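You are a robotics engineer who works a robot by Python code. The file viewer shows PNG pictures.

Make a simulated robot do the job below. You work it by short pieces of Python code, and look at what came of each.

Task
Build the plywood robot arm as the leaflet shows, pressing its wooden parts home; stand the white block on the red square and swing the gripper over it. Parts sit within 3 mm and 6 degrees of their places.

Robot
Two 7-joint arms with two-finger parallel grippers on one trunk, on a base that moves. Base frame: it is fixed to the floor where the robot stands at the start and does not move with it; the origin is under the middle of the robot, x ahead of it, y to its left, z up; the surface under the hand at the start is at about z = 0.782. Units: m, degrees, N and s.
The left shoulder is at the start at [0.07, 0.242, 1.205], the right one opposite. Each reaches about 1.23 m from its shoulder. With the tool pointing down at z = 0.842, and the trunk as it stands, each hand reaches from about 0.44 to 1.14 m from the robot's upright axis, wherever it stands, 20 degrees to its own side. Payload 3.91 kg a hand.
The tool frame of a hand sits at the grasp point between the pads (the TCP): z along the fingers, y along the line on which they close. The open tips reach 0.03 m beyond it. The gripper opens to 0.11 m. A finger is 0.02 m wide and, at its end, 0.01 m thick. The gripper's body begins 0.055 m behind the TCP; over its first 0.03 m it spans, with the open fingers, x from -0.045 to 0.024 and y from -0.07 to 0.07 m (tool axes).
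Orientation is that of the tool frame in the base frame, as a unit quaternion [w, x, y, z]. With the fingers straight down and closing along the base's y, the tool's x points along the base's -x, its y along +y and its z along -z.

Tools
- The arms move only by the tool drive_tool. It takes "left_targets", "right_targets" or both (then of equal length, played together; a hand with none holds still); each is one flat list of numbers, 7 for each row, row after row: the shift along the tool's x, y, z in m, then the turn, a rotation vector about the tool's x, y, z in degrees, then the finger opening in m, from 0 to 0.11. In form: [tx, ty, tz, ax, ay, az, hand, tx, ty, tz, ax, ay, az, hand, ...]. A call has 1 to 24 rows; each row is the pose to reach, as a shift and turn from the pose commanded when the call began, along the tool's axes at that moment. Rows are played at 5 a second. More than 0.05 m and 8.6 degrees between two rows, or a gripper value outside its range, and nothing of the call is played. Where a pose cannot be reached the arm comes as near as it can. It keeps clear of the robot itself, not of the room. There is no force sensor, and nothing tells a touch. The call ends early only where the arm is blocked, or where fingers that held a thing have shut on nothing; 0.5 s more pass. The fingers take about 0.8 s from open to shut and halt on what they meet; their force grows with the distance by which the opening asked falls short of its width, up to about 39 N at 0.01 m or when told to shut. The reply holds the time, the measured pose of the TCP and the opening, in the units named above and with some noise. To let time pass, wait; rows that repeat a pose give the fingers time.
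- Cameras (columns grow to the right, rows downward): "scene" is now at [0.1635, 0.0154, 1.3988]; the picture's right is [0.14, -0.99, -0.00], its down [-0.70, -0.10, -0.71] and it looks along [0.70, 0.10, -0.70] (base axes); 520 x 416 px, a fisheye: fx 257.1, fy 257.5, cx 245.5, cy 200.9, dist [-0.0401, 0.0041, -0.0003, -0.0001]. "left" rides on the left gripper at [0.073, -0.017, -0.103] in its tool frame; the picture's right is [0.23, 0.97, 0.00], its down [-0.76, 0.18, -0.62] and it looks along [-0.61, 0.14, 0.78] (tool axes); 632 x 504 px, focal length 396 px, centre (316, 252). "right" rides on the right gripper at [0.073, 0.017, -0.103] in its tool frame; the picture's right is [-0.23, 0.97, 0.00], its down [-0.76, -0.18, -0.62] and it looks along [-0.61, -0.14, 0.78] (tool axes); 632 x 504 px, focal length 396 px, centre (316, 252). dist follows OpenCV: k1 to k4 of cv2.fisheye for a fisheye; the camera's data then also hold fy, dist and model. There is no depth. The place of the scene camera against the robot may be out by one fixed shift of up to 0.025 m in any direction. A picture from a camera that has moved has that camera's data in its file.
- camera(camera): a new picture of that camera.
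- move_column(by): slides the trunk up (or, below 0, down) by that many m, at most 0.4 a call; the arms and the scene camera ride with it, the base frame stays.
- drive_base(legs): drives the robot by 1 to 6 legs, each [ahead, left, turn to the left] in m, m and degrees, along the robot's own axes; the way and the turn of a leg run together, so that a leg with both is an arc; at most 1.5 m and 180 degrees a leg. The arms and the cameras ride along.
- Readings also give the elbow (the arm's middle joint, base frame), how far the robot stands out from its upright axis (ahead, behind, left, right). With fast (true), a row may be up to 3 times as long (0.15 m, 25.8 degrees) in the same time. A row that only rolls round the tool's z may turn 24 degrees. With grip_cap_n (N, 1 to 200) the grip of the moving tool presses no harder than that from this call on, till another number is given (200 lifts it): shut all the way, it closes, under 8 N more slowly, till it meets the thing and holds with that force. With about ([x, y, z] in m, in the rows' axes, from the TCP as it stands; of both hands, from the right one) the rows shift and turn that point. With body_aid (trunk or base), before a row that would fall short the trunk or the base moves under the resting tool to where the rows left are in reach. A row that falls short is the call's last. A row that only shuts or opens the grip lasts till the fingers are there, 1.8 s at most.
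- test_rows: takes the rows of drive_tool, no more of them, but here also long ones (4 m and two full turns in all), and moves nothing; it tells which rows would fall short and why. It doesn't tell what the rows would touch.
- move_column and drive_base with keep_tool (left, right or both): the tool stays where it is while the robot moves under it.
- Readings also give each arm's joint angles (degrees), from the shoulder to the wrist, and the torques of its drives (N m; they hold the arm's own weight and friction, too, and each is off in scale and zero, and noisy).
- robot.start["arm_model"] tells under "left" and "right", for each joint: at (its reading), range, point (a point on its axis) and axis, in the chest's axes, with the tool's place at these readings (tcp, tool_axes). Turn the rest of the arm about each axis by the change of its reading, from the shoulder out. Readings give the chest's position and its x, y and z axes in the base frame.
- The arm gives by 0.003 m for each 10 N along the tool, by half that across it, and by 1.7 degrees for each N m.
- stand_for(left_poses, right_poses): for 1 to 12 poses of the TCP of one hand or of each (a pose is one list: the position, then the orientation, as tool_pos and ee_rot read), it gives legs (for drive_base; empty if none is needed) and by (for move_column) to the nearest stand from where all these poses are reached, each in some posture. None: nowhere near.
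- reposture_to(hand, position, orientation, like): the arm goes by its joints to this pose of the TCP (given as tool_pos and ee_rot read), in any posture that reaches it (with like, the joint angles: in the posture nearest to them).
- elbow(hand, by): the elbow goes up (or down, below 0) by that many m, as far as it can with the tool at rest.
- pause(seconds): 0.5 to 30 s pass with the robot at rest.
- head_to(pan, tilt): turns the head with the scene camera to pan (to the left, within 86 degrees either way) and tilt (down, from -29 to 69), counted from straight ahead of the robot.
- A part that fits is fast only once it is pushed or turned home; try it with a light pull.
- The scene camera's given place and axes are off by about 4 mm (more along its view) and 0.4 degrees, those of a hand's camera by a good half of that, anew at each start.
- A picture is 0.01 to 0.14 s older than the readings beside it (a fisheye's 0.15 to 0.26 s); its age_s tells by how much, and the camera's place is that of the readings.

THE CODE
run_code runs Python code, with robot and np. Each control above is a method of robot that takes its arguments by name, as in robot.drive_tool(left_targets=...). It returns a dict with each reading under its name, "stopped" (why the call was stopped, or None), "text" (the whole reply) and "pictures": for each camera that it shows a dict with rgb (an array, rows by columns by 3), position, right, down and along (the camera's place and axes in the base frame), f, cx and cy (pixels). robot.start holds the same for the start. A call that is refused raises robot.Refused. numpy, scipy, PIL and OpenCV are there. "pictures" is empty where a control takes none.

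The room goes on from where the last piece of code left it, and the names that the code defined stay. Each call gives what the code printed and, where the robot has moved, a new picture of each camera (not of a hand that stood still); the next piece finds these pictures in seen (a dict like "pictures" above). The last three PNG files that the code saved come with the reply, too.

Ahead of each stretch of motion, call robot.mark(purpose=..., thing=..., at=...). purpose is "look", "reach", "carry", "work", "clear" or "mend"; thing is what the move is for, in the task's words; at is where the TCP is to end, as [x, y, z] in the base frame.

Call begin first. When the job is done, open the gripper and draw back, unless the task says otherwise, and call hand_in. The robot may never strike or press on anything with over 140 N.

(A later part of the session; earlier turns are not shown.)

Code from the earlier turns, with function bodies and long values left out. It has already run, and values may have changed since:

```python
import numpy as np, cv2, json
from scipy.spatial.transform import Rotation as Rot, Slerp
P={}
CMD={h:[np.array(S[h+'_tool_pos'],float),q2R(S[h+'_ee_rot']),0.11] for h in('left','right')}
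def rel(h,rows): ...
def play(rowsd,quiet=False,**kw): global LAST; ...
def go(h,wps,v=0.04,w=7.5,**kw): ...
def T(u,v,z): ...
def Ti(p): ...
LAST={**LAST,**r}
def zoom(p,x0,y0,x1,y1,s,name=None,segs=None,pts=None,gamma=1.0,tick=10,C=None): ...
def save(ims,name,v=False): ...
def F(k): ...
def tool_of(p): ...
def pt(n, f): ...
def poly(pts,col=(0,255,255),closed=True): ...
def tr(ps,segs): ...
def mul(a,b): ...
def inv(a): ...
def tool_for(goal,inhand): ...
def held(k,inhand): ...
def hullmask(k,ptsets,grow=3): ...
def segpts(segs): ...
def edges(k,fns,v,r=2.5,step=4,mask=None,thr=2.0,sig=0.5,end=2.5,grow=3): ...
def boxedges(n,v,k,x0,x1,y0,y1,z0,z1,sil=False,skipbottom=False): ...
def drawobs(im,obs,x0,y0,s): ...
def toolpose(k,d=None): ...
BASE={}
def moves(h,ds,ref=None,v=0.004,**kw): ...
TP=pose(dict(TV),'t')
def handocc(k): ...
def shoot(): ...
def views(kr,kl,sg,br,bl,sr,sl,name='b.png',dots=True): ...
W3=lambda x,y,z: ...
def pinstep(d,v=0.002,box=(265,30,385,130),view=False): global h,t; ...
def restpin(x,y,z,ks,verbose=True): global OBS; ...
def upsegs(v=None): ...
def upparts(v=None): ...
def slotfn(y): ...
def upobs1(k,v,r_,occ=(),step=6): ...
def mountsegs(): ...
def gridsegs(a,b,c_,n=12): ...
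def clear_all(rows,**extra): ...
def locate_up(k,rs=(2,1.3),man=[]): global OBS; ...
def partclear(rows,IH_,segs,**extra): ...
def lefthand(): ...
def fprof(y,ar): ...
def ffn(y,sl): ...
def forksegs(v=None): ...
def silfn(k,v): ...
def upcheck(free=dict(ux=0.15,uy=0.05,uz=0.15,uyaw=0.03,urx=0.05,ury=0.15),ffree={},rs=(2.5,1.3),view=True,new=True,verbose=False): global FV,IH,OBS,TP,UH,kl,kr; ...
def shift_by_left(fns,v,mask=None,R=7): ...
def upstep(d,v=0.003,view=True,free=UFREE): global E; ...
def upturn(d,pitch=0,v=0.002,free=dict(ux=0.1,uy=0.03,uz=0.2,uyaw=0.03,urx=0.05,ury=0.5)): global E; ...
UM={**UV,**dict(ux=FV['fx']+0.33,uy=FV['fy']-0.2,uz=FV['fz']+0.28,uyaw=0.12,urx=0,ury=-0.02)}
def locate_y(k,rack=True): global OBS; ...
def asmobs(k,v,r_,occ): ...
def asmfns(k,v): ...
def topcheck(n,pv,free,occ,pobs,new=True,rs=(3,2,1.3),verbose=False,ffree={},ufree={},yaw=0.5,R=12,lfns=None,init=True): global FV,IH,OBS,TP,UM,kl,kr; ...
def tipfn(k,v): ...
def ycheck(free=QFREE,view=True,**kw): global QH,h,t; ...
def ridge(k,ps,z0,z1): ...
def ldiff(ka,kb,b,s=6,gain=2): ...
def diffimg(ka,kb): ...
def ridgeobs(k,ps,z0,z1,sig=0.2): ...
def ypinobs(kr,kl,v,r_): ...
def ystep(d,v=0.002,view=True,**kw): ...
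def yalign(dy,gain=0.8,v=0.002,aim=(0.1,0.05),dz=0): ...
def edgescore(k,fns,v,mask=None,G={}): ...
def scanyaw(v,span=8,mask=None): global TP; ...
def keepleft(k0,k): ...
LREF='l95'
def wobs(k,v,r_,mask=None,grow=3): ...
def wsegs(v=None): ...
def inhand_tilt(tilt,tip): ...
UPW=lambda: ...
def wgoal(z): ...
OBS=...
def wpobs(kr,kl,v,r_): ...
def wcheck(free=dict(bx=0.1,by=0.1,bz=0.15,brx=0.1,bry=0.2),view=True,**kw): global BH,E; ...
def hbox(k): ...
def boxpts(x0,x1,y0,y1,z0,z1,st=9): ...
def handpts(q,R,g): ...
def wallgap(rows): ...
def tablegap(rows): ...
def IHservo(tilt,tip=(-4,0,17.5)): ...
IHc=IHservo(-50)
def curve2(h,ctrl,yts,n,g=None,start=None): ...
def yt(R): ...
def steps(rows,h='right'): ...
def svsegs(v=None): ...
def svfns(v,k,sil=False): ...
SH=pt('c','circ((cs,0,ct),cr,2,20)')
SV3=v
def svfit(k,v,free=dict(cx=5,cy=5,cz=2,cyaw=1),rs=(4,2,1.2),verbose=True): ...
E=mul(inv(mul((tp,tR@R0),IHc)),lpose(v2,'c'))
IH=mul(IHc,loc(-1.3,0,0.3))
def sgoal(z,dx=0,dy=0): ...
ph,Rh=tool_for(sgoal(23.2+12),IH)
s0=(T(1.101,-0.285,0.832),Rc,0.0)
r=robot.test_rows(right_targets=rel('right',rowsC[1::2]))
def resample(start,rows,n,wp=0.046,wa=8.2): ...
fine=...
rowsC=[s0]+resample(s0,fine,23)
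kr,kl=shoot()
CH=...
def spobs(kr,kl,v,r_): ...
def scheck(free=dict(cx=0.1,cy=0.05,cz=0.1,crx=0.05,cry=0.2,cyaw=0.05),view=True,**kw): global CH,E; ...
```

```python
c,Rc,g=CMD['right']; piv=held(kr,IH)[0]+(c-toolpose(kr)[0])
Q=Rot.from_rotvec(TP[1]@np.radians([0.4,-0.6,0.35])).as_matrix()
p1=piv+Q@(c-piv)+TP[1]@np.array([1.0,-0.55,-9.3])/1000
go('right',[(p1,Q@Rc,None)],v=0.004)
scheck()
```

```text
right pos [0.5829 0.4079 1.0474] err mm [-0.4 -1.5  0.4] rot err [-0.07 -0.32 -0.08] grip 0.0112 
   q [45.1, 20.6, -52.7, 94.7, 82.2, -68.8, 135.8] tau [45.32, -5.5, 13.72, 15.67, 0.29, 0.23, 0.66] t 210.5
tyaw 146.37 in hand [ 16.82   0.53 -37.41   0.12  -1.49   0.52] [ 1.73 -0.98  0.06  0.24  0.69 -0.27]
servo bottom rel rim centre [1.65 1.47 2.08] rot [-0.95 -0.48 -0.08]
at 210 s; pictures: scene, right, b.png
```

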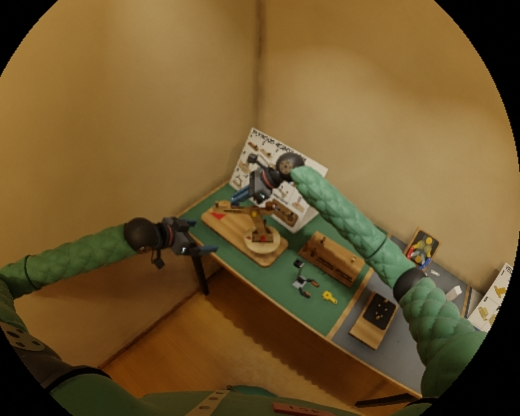

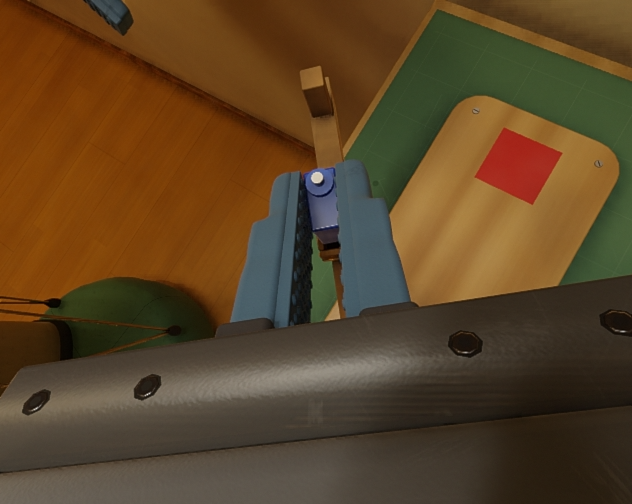

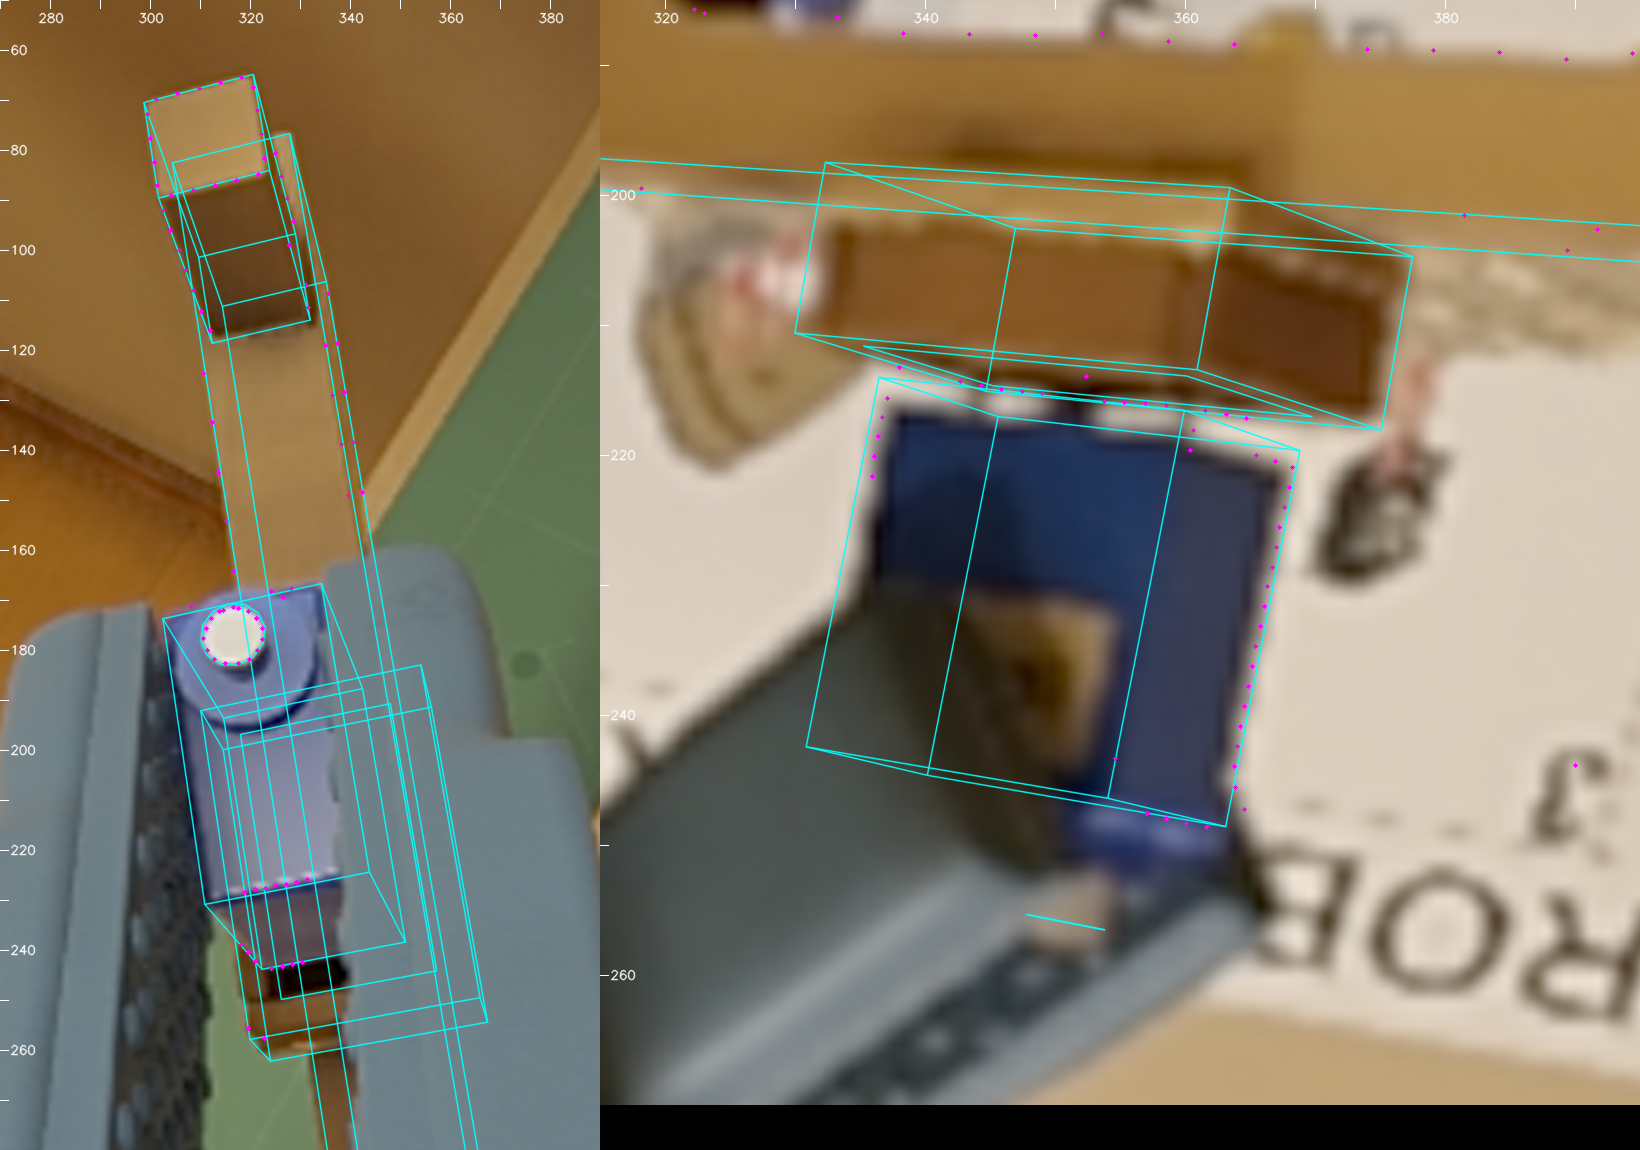

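```python
P[kr]['delta'][2]+=1.3
scheck(new=False,init=False,rs=(0.8,0.8,0.8),verbose=True)
```

```text
tyaw=146.47±0.08, cx=16.79±0.07, cy=0.52±0.04, cz=-37.40±0.09, cyaw=0.13±0.05, crx=-1.51±0.05, cry=0.50±0.14 | n 276 rms px 0.27
   l117 [-0.42  0.5   0.55  0.01  0.07  0.04]
   r117 [ 1.98 -1.39  1.21  0.38  0.68 -0.07]
tyaw=146.40±0.08, cx=16.75±0.07, cy=0.53±0.04, cz=-37.36±0.09, cyaw=0.13±0.05, crx=-1.51±0.05, cry=0.45±0.14 | n 299 rms px 0.28
   l117 [-0.5   0.6   0.74 -0.    0.08  0.03]
   r117 [ 2.31 -1.1   1.22  0.38  0.69  0.04]
tyaw=146.34±0.08, cx=16.75±0.07, cy=0.52±0.04, cz=-37.36±0.09, cyaw=0.13±0.05, crx=-1.51±0.05, cry=0.43±0.14 | n 302 rms px 0.28
   l117 [-0.59  0.69  0.82 -0.01  0.08  0.02]
   r117 [ 2.54 -0.9   1.23  0.39  0.69  0.12]
tyaw 146.34 in hand [ 16.75   0.52 -37.36   0.13  -1.51   0.43] [ 2.54 -0.9   1.23  0.39  0.69  0.12]
servo bottom rel rim centre [1.13 1.01 3.37] rot [-1.1  -0.65  0.34]
at 210 s; pictures: b.png
```

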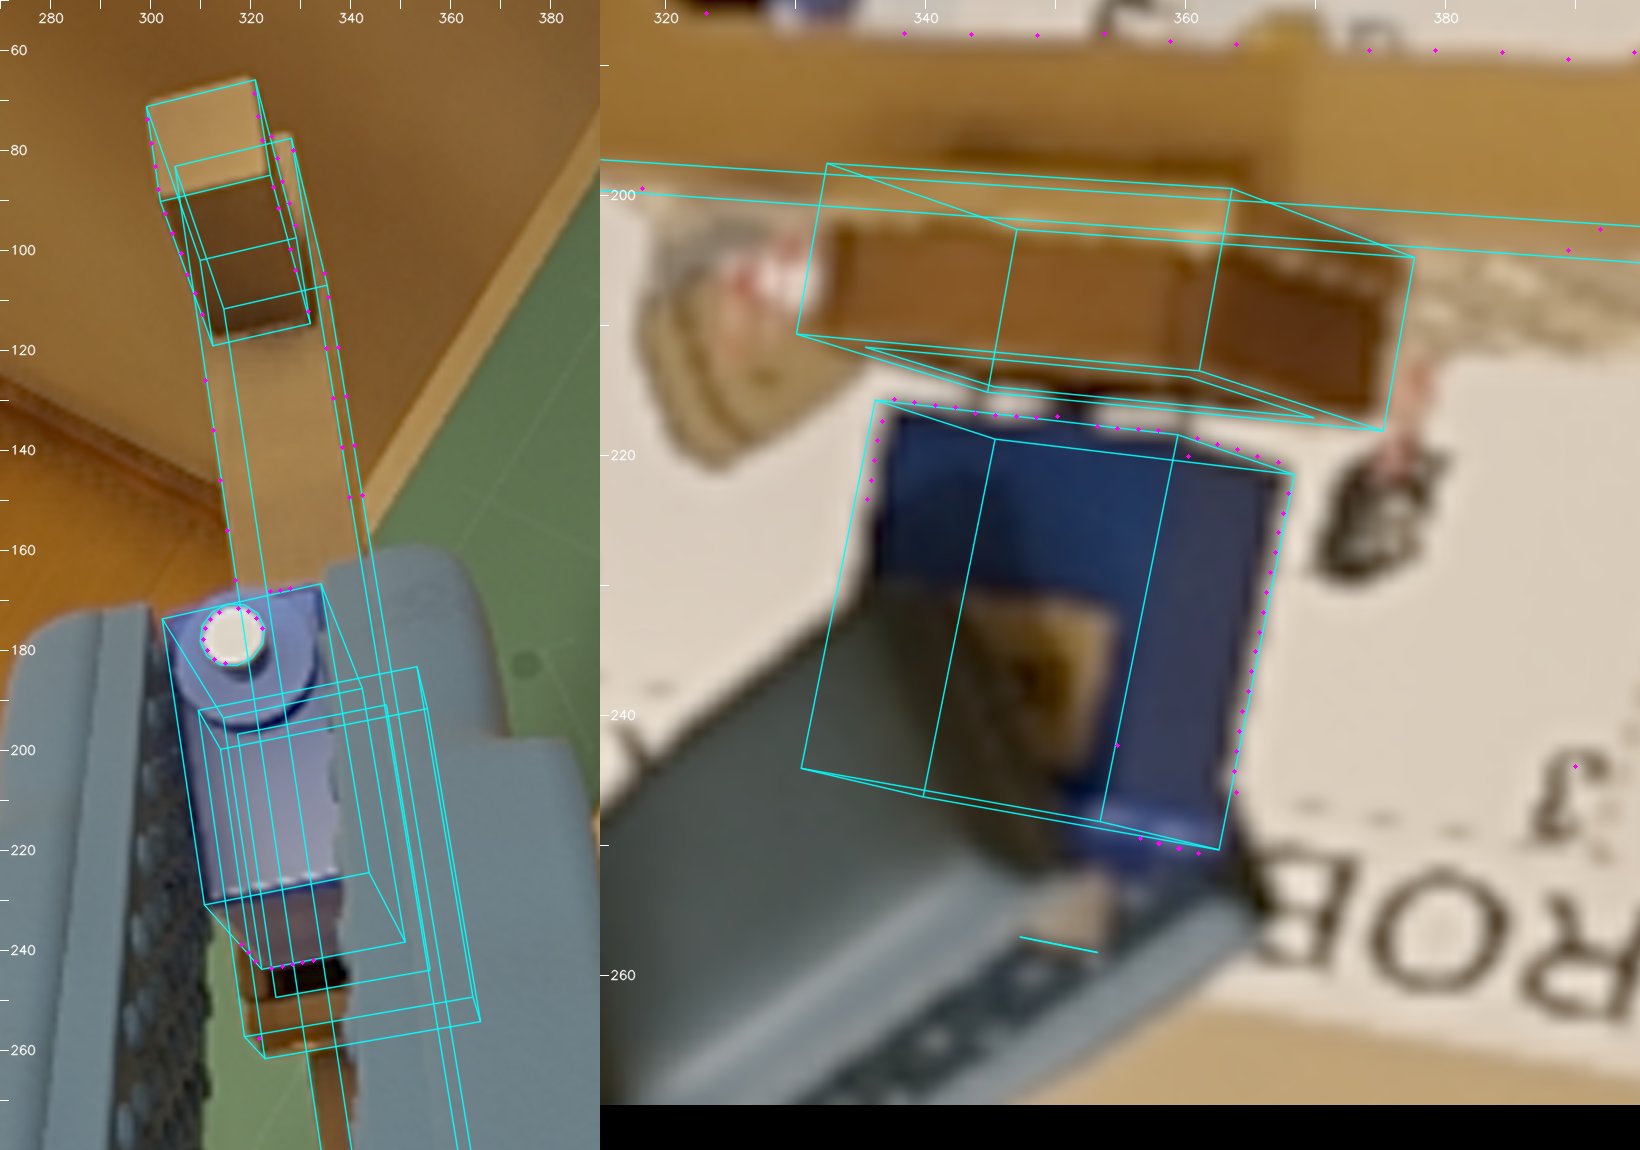

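```python
PKI=[pt('u','[(pc-il,iw,pz),(pc-il,0,pz)]'),pt('u','[(pc-pl,pw,pz),(pc-pl+9,pw,pz)]')]
PKL=[pt('u','[(pc-pl+0.2,pw-0.2,16),(pc-pl+0.2,pw-0.2,pz)]'),pt('u','[(pc+pl-0.2,-pw+0.2,16),(pc+pl-0.2,-pw+0.2,pz)]')]
_sp=spobs
def spobs(kr,kl,v,r_):
    v=dict(v); v.setdefault('il',UM['il']); v.setdefault('iw',UM['iw'])
    return _sp(kr,kl,v,r_)+edges(kr,PKI,dict(v),r=min(r_,1.5),step=1.5,end=1.5,thr=8,sig=0.25,grow=2)+edges(kl,PKL,dict(v),r=min(r_,1.5),step=1.2,end=1.5,thr=8,sig=0.25)
il,iw=UM['il'],UM['iw']
scheck(new=False,init=False,rs=(1.3,1.3,1.1),verbose=True,view=False)
inner=poly([(UM['pc']+a*UM['il'],b*UM['iw'],UM['pz']) for a,b in((1,1),(1,-1),(-1,-1),(-1,1),(1,1))])
sg=tr(held(kr,IH),svsegs(SV3))+tr(UPW(),upsegs()+inner)
save([drawobs(zoom(kr,305,220,345,270,20,segs=sg,gamma=0.55),[o for o in OBS if o[0]==kr],305,220,20),zoom(kr,305,220,345,270,20,gamma=0.55)],'b.png')
```

```text
tyaw=146.55±0.07, cx=16.41±0.11, cy=0.58±0.05, cz=-36.91±0.16, cyaw=0.14±0.05, crx=-1.51±0.05, cry=0.14±0.17 | n 334 rms px 0.34
   l117 [-0.51  0.38  0.69  0.02  0.08  0.04]
   r117 [ 1.48 -1.63  0.67  0.46  0.57 -0.02]
tyaw 146.55 in hand [ 16.41   0.58 -36.91   0.14  -1.51   0.14] [ 1.48 -1.63  0.67  0.46  0.57 -0.02]
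servo bottom rel rim centre [1.34 1.33 3.28] rot [-1.23 -0.88  0.02]
at 210 s; pictures: b.png
```

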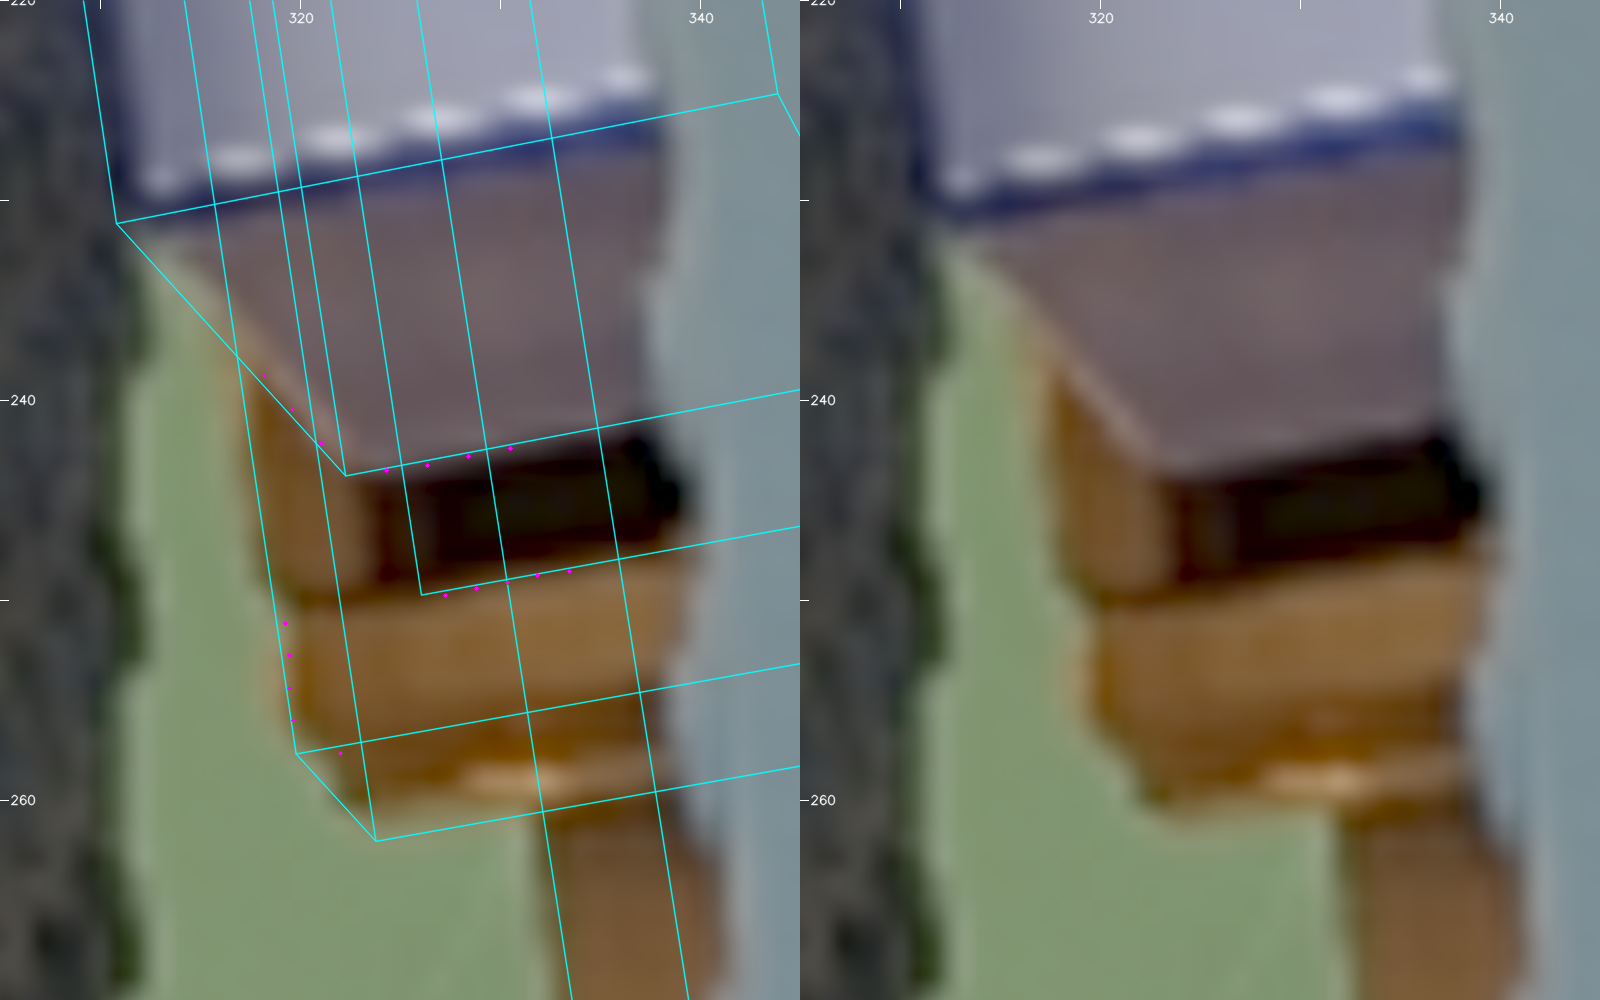

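```python
moves('right',[(-1.1,-1.0,-2.0)])
Eprev=E; kprev=kr
kr,kl=shoot(); keepleft(LREF,kl)
def seed(k,goal,IH_):
    """set the view's delta so that the held part is at goal"""
    tp,tR=tool_for(goal,IH_); p0,R0_=tool_of(P[k]); Q=tR@R0_.T
    P[k]['delta']=np.r_[(tp-P[k]['position']-Q@(p0-P[k]['position']))*1000,Rot.from_matrix(Q).as_rotvec(degrees=True)]
seed(kr,mul(sgoal(UM['pz']),(Eprev[0]+np.array([-1.1,-1.0,-2.0])/1000,Eprev[1])),IH)
sg=tr(held(kr,IH),svsegs(SV3))+tr(UPW(),upsegs()+inner)
views(kr,kl,sg,(270,50,390,280),(315,185,395,270),5,13,name='a.png',dots=False)
scheck(new=False,init=False,rs=(2,1.5,1.1),verbose=True)
```

```text
right pos [0.5851 0.4076 1.0442] err mm [ 0.3 -2.  -0.8] rot err [-0.12 -0.3   0.06] grip 0.0112 
   q [45.0, 20.6, -52.6, 94.4, 82.3, -68.7, 135.4] tau [46.4, -5.15, 12.81, 16.95, 0.24, 0.35, 0.63] t 211.0
tyaw=146.37±0.07, cx=16.31±0.07, cy=0.59±0.04, cz=-36.70±0.11, cyaw=0.15±0.05, crx=-1.51±0.05, cry=0.04±0.14 | n 355 rms px 0.32
   l118 [-0.9   0.58  0.92 -0.    0.07  0.01]
   r118 [ 2.59 -0.31  0.43  0.48  0.61 -0.06]
tyaw 146.37 in hand [ 16.31   0.59 -36.7    0.15  -1.51   0.04] [ 2.59 -0.31  0.43  0.48  0.61 -0.06]
servo bottom rel rim centre [ 0.15 -0.42  0.65] rot [-1.2  -0.98  0.26]
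at 211 s; pictures: scene, a.png, b.png
```

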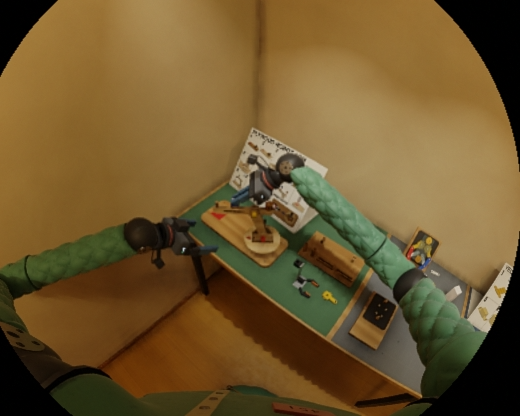

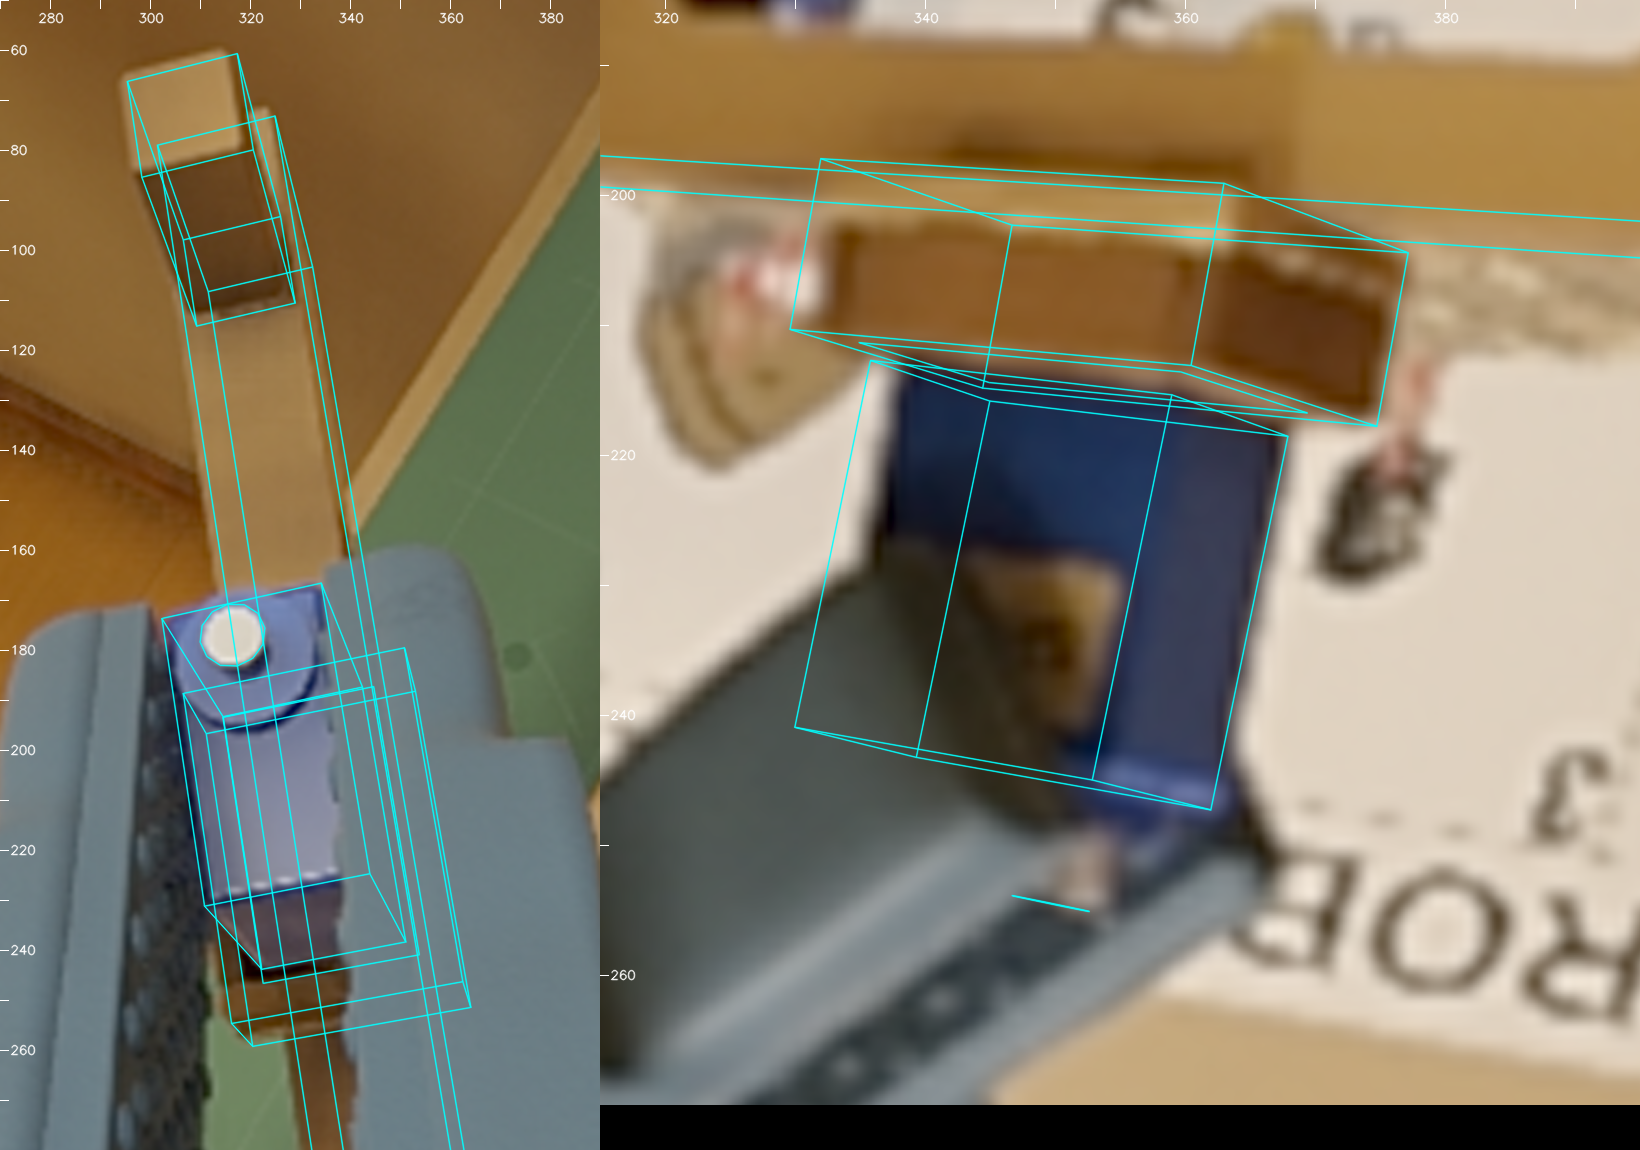

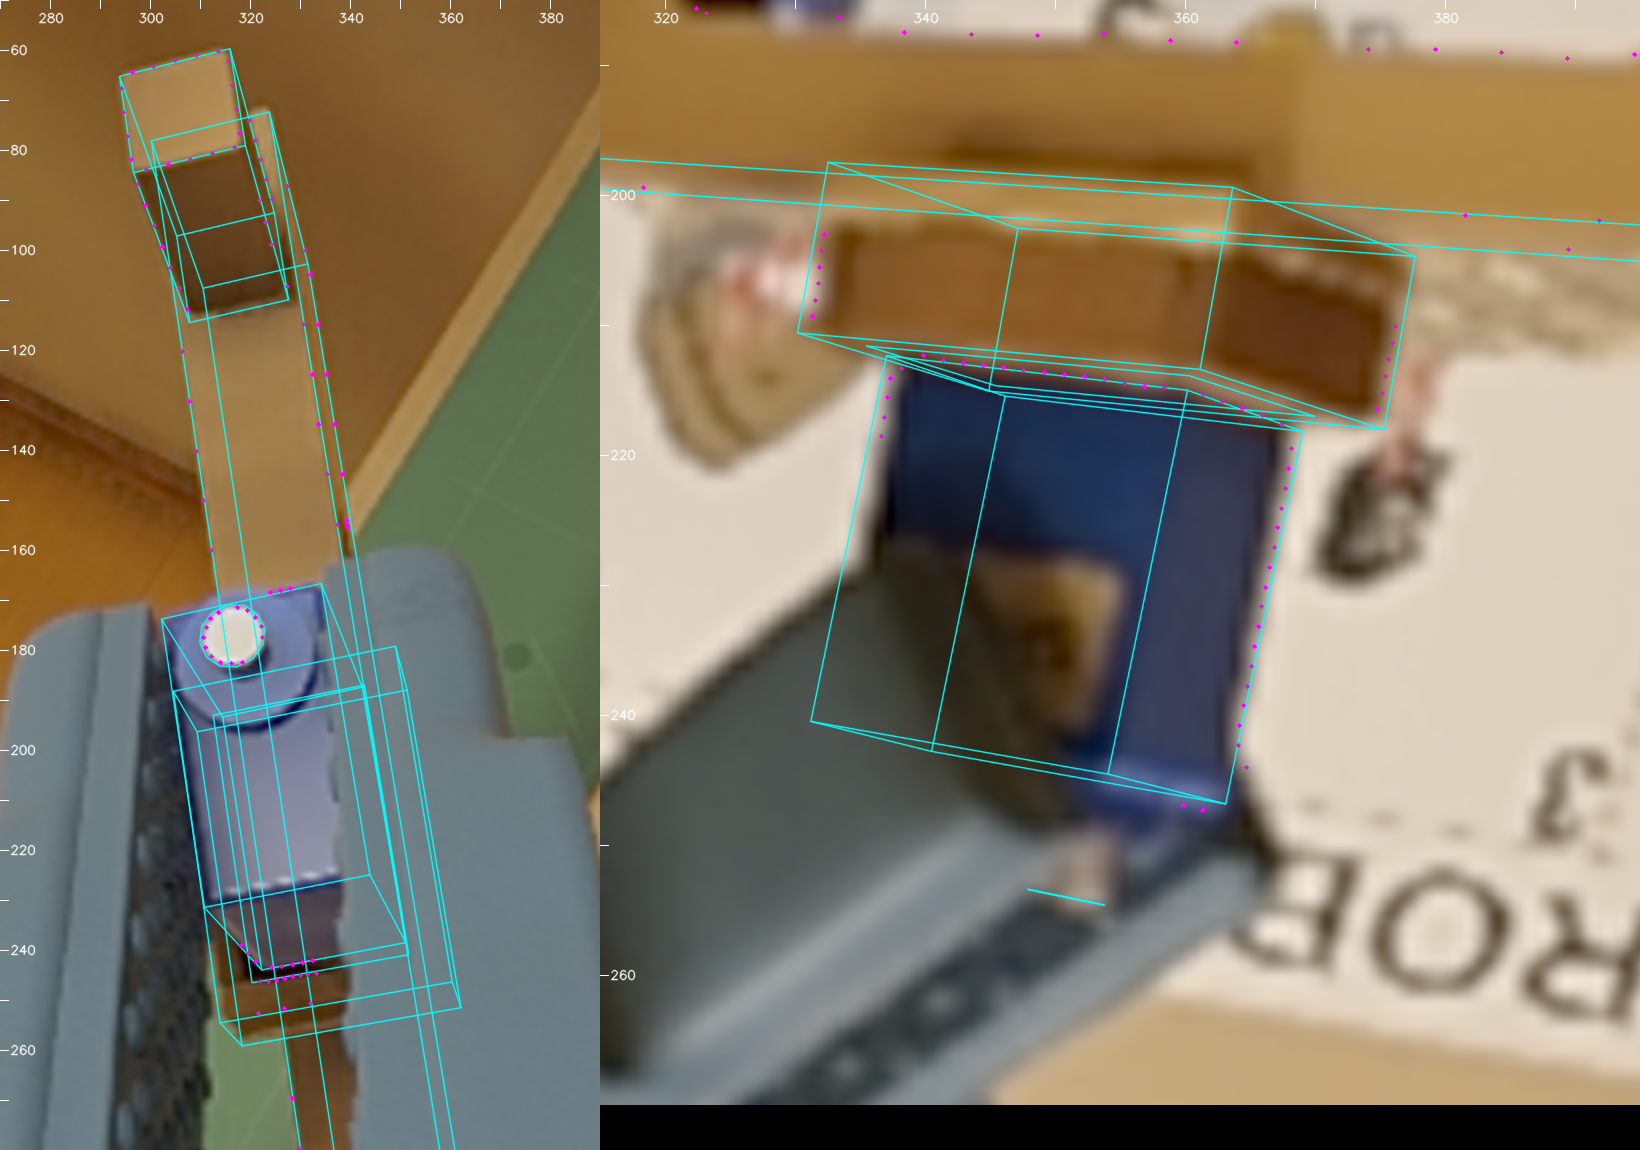

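```python
def sstep(d,rs=(2,1.5,1.1)):
    global kr,kl,klp
    Eprev=E; klp=kl
    moves('right',d); d=d[-1]
    kr,kl=shoot(); keepleft(klp,kl)
    seed(kr,mul(sgoal(UM['pz']),(Eprev[0]+np.array(d[:3])/1000,Eprev[1])),IH)
    scheck(new=False,init=False,rs=rs,free=dict(cx=0.05,cy=0.03,cz=0.05,cry=0.1))
def _sp(kr,kl,v,r_):
    o=edges(kr,svfns(v,kr)+[SH],dict(v),r=min(r_,2),step=2,end=2,thr=8,sig=0.35,grow=2)
    hm=handocc(kr); near=[hm[1],hm[3]] if np.linalg.norm(hm[1].mean(0)-F(kl)['position'])<np.linalg.norm(hm[0].mean(0)-F(kl)['position']) else [hm[0],hm[2]]
    return o+edges(kl,boxedges('c',v,kl,'-cl','cl','-cw','cw',0,'ch'),dict(v),r=r_+0.5,step=1.5,end=1.5,thr=8,sig=0.25,mask=hullmask(kl,near+[segpts(tr(UPW(),upparts()[2]))],2))
sstep([(0,0.25,-0.4),(0,0.25,-2.6)])
save([ldiff(klp,kl,(230,130,470,280),5,4)] if not isinstance(ldiff(klp,kl,(230,130,470,280),5,4),list) else ldiff(klp,kl,(230,130,470,280),3,4),'a.png')
```

```text
right pos [0.5851 0.408  1.0428] err mm [ 0.4 -1.4  0.4] rot err [-0.12 -0.3   0.06] grip 0.0112 
   q [44.9, 20.6, -52.7, 94.2, 82.3, -68.6, 135.1] tau [46.64, -4.87, 13.49, 14.49, 0.12, 0.11, 0.54] t 211.8
tyaw 146.22 in hand [ 16.24   0.6  -36.72   0.15  -1.51   0.03] [ 2.06 -1.14 -0.61  0.4   0.66 -0.04]
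servo bottom rel rim centre [-0.51 -0.47 -2.16] rot [-1.1  -1.06  0.41]
at 212 s; pictures: scene, b.png
```

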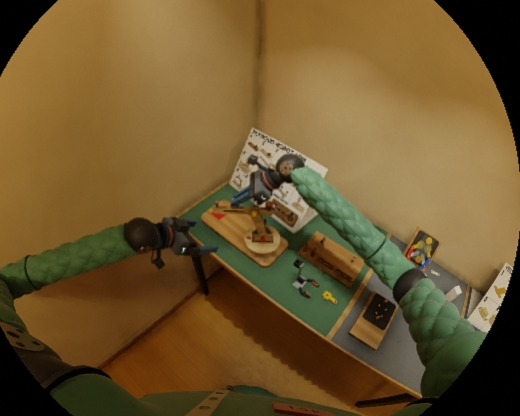

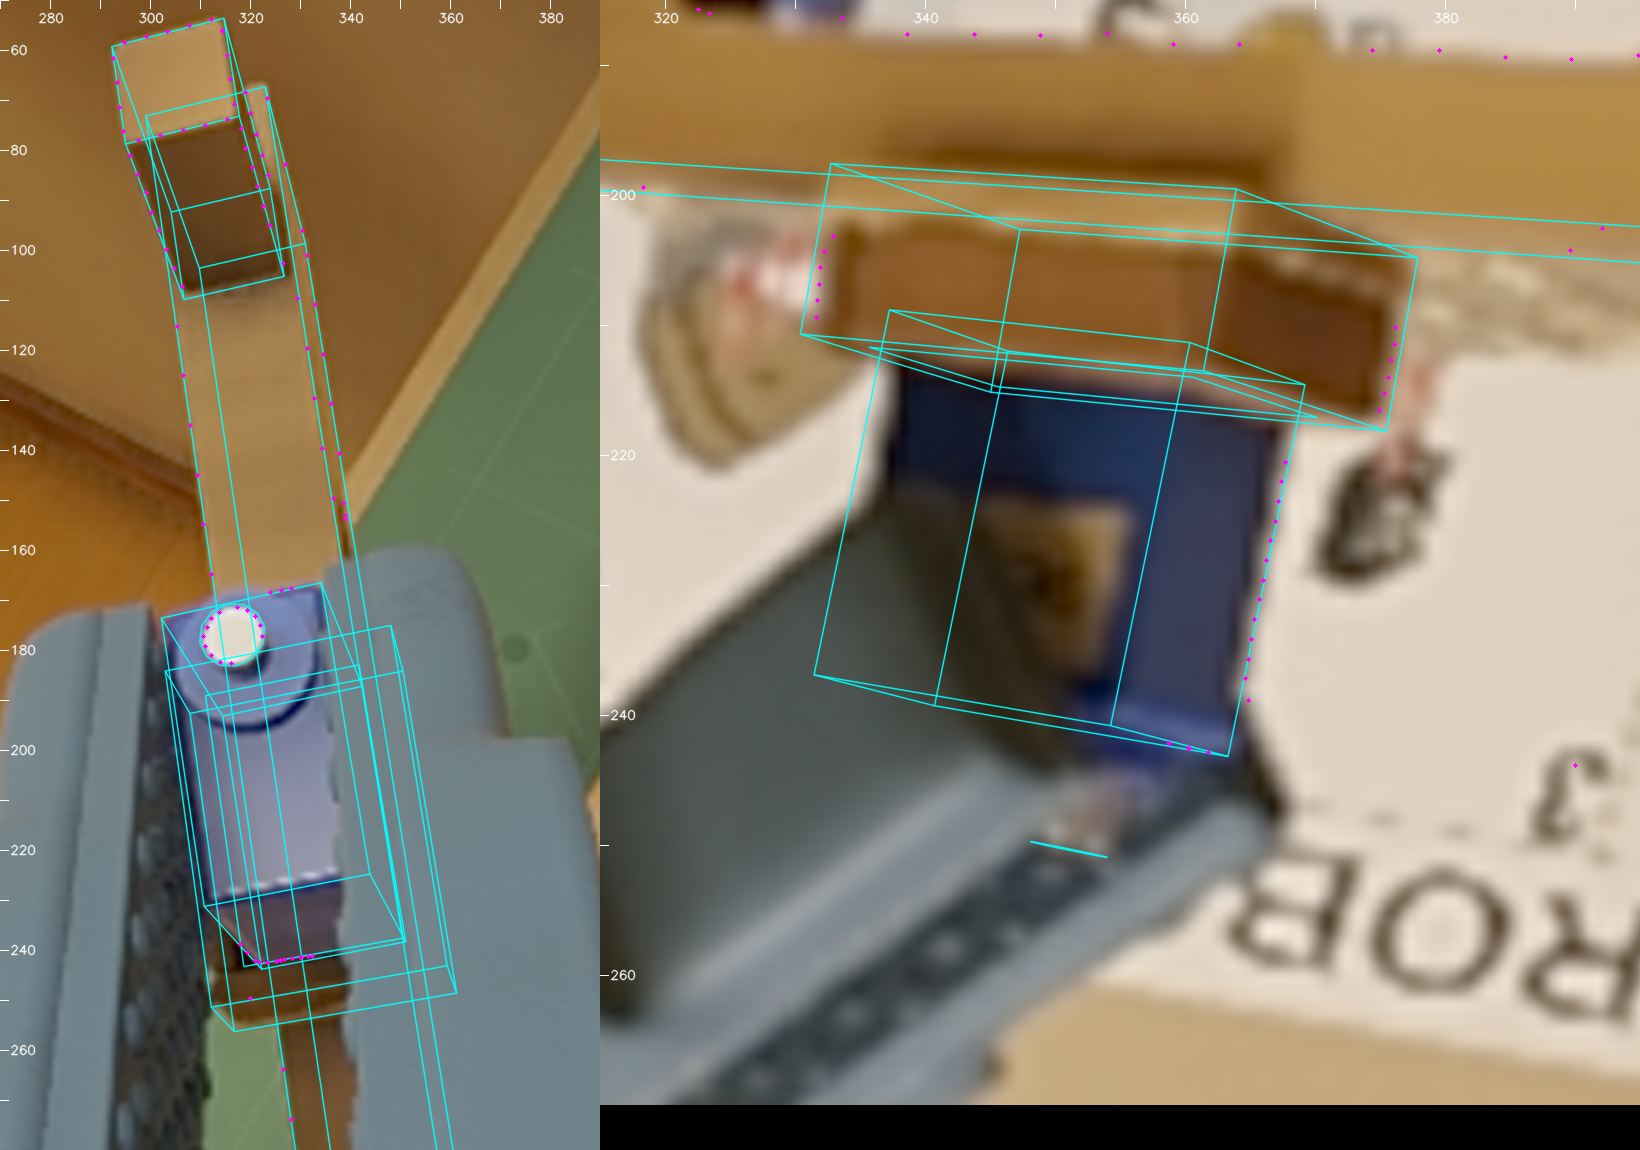

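```python
sstep([(0.4,0.25,-1.6),(0.8,0.45,-4.0)])
a=ldiff('l116',kl,(230,130,470,280),4,4)
save([a[1],a[2]],'a.png')
```

```text
right pos [0.5851 0.4088 1.0379] err mm [ 1.4 -0.7 -0.5] rot err [-0.17 -0.29 -0.04] grip 0.0112 
   q [44.7, 20.5, -52.8, 93.9, 82.2, -68.5, 134.9] tau [47.56, -4.96, 13.1, 15.87, 0.21, 0.23, 0.63] t 212.7
tyaw 145.97 in hand [ 16.22   0.6  -36.74   0.15  -1.51  -0.  ] [ 3.07 -0.72  0.84  0.4   0.57  0.02]
servo bottom rel rim centre [ 0.23 -0.47 -6.12] rot [-1.06 -0.96  0.74]
at 213 s; pictures: scene, right, b.png, a.png
```

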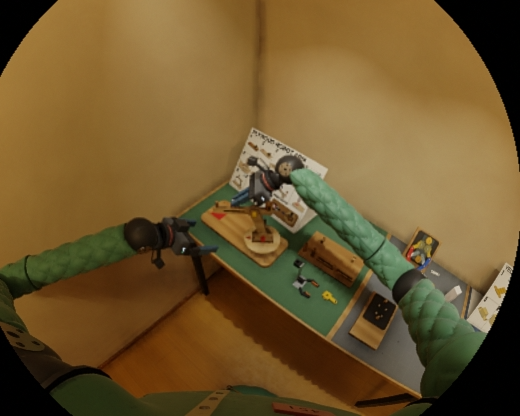

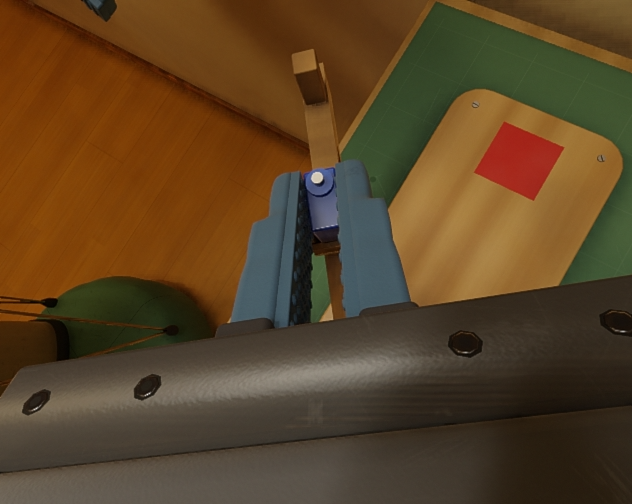

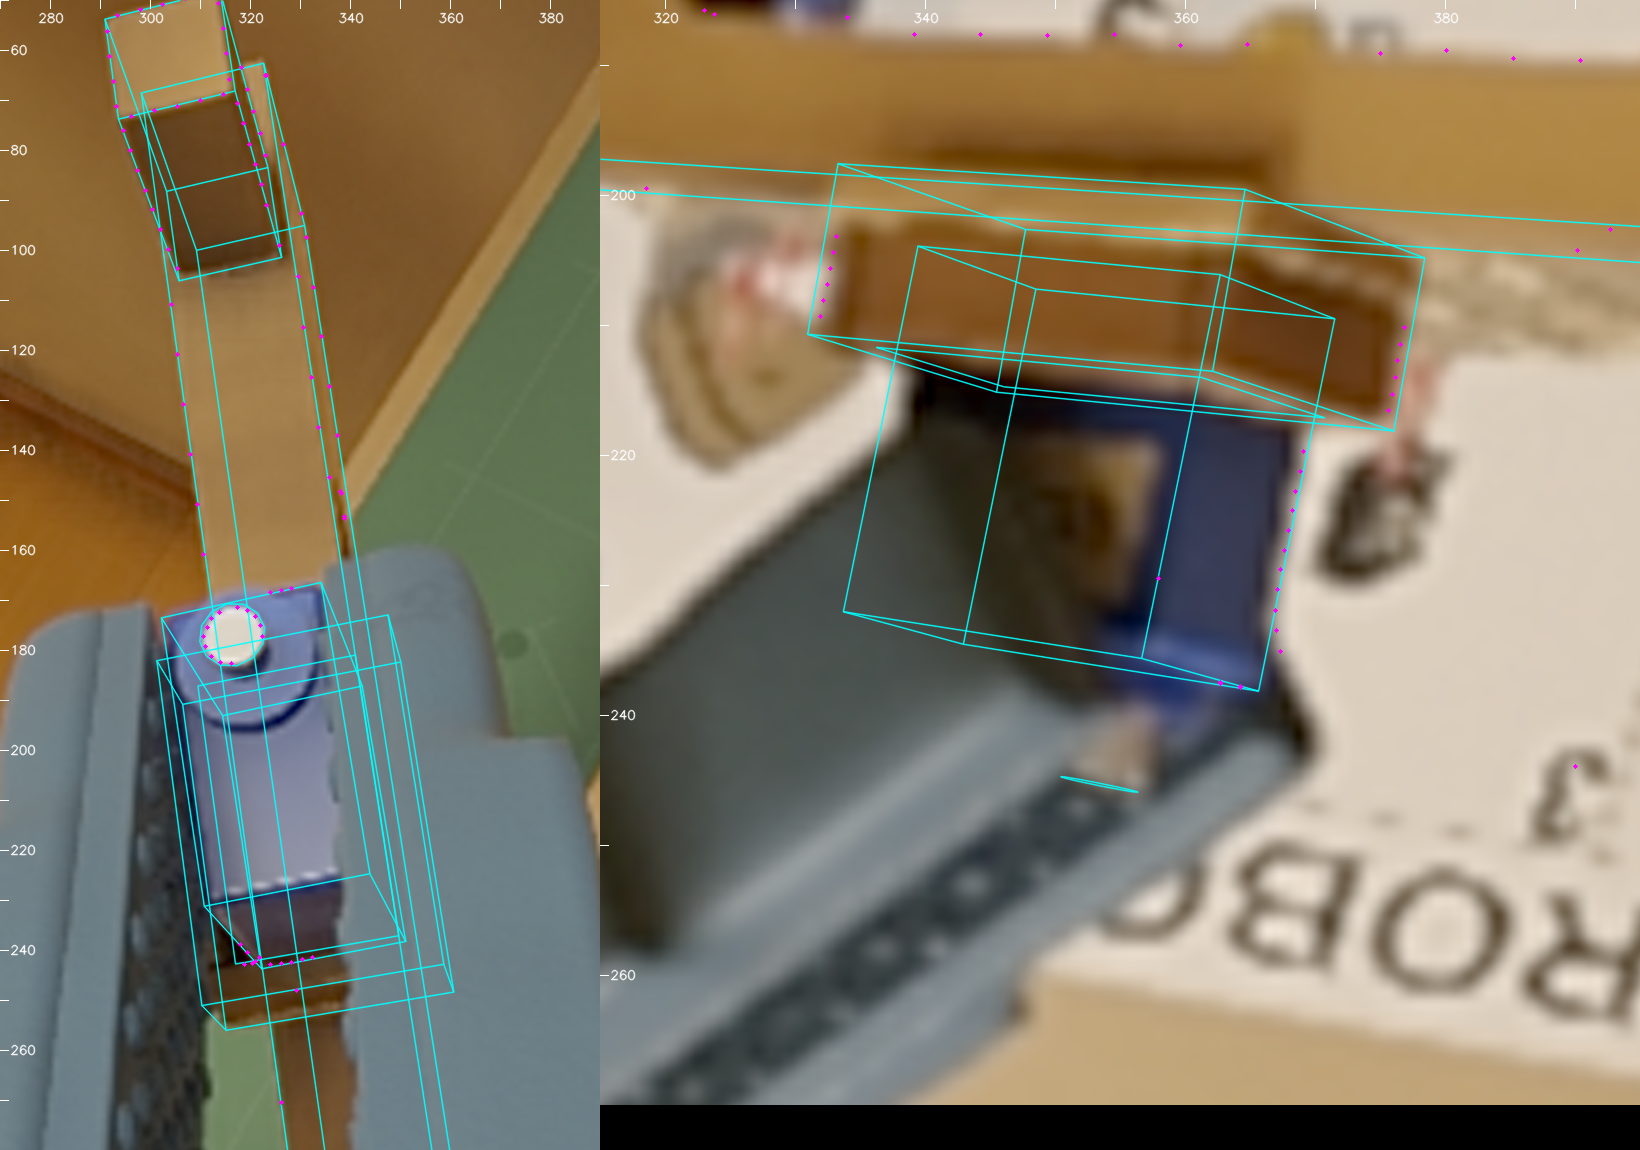

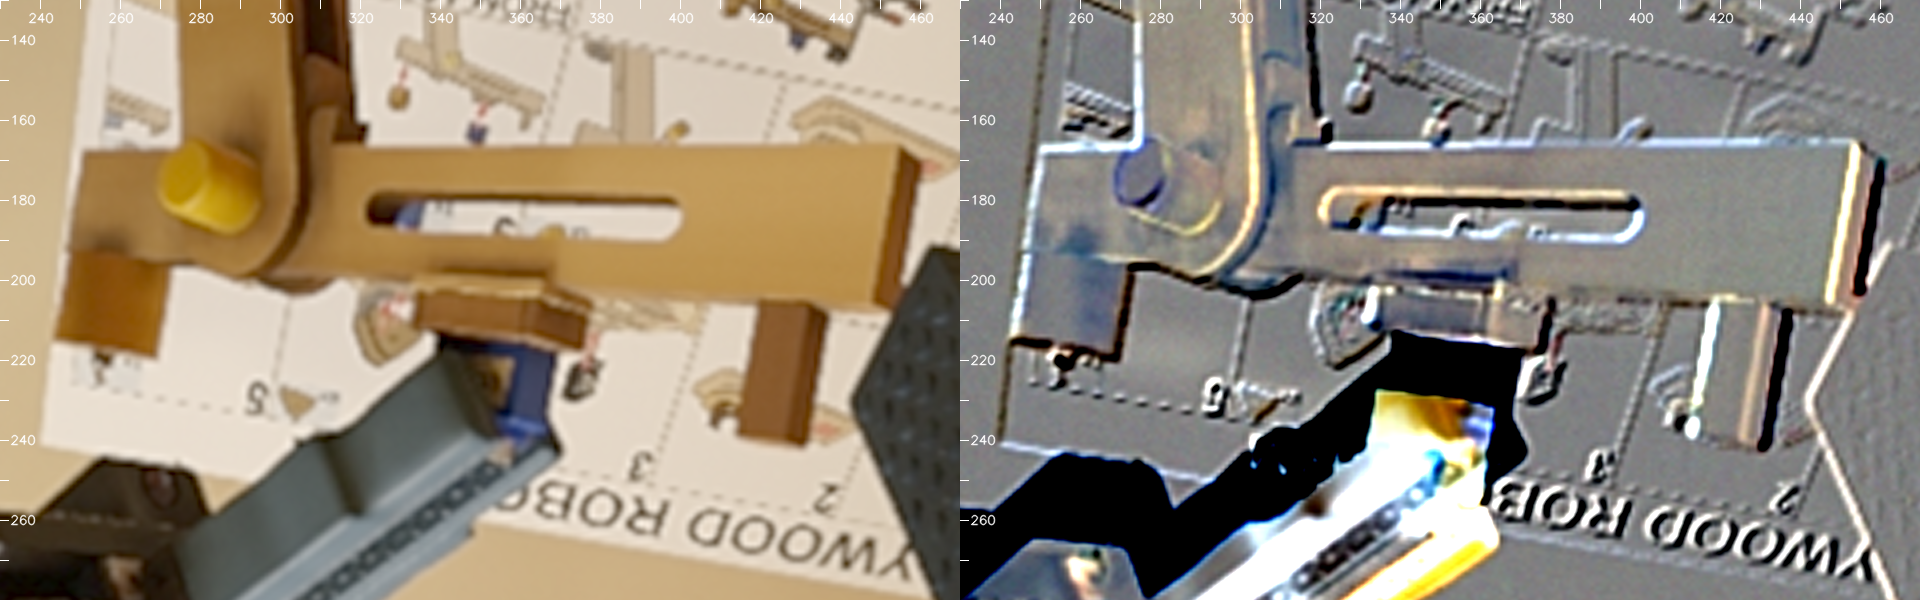

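```python
c,Rc,g=CMD['right']
robot.mark(purpose='clear',thing='blue servo',at=[float(x) for x in c+[0,0,0.03]])
c2=c+TP[1]@np.array([0,0.15,-0.5])/1000
play({'right':[(c2,Rc,0.0),(c2,Rc,0.026)]})
klp=kl; kr,kl=shoot(); keepleft(klp,kl)
seed(kr,mul(sgoal(UM['pz']),(E[0]+np.array([0,0.15,-0.5])/1000,E[1])),IH)
views(kr,kl,tr(sgoal(16),svsegs(SV3))+tr(UPW(),upsegs()),(260,40,400,280),(315,185,395,270),5,13,dots=False)
```

```text
right pos [0.5863 0.4097 1.0361] err mm [ 2.6  0.3 -1.8] rot err [ 0.08  0.17 -0.09] grip 0.0262 
   q [44.6, 20.5, -52.6, 93.8, 82.5, -68.3, 134.5] tau [46.85, -4.69, 13.83, 15.61, 0.33, 0.32, 0.65] t 213.4
at 213 s; pictures: scene, right, b.png
```

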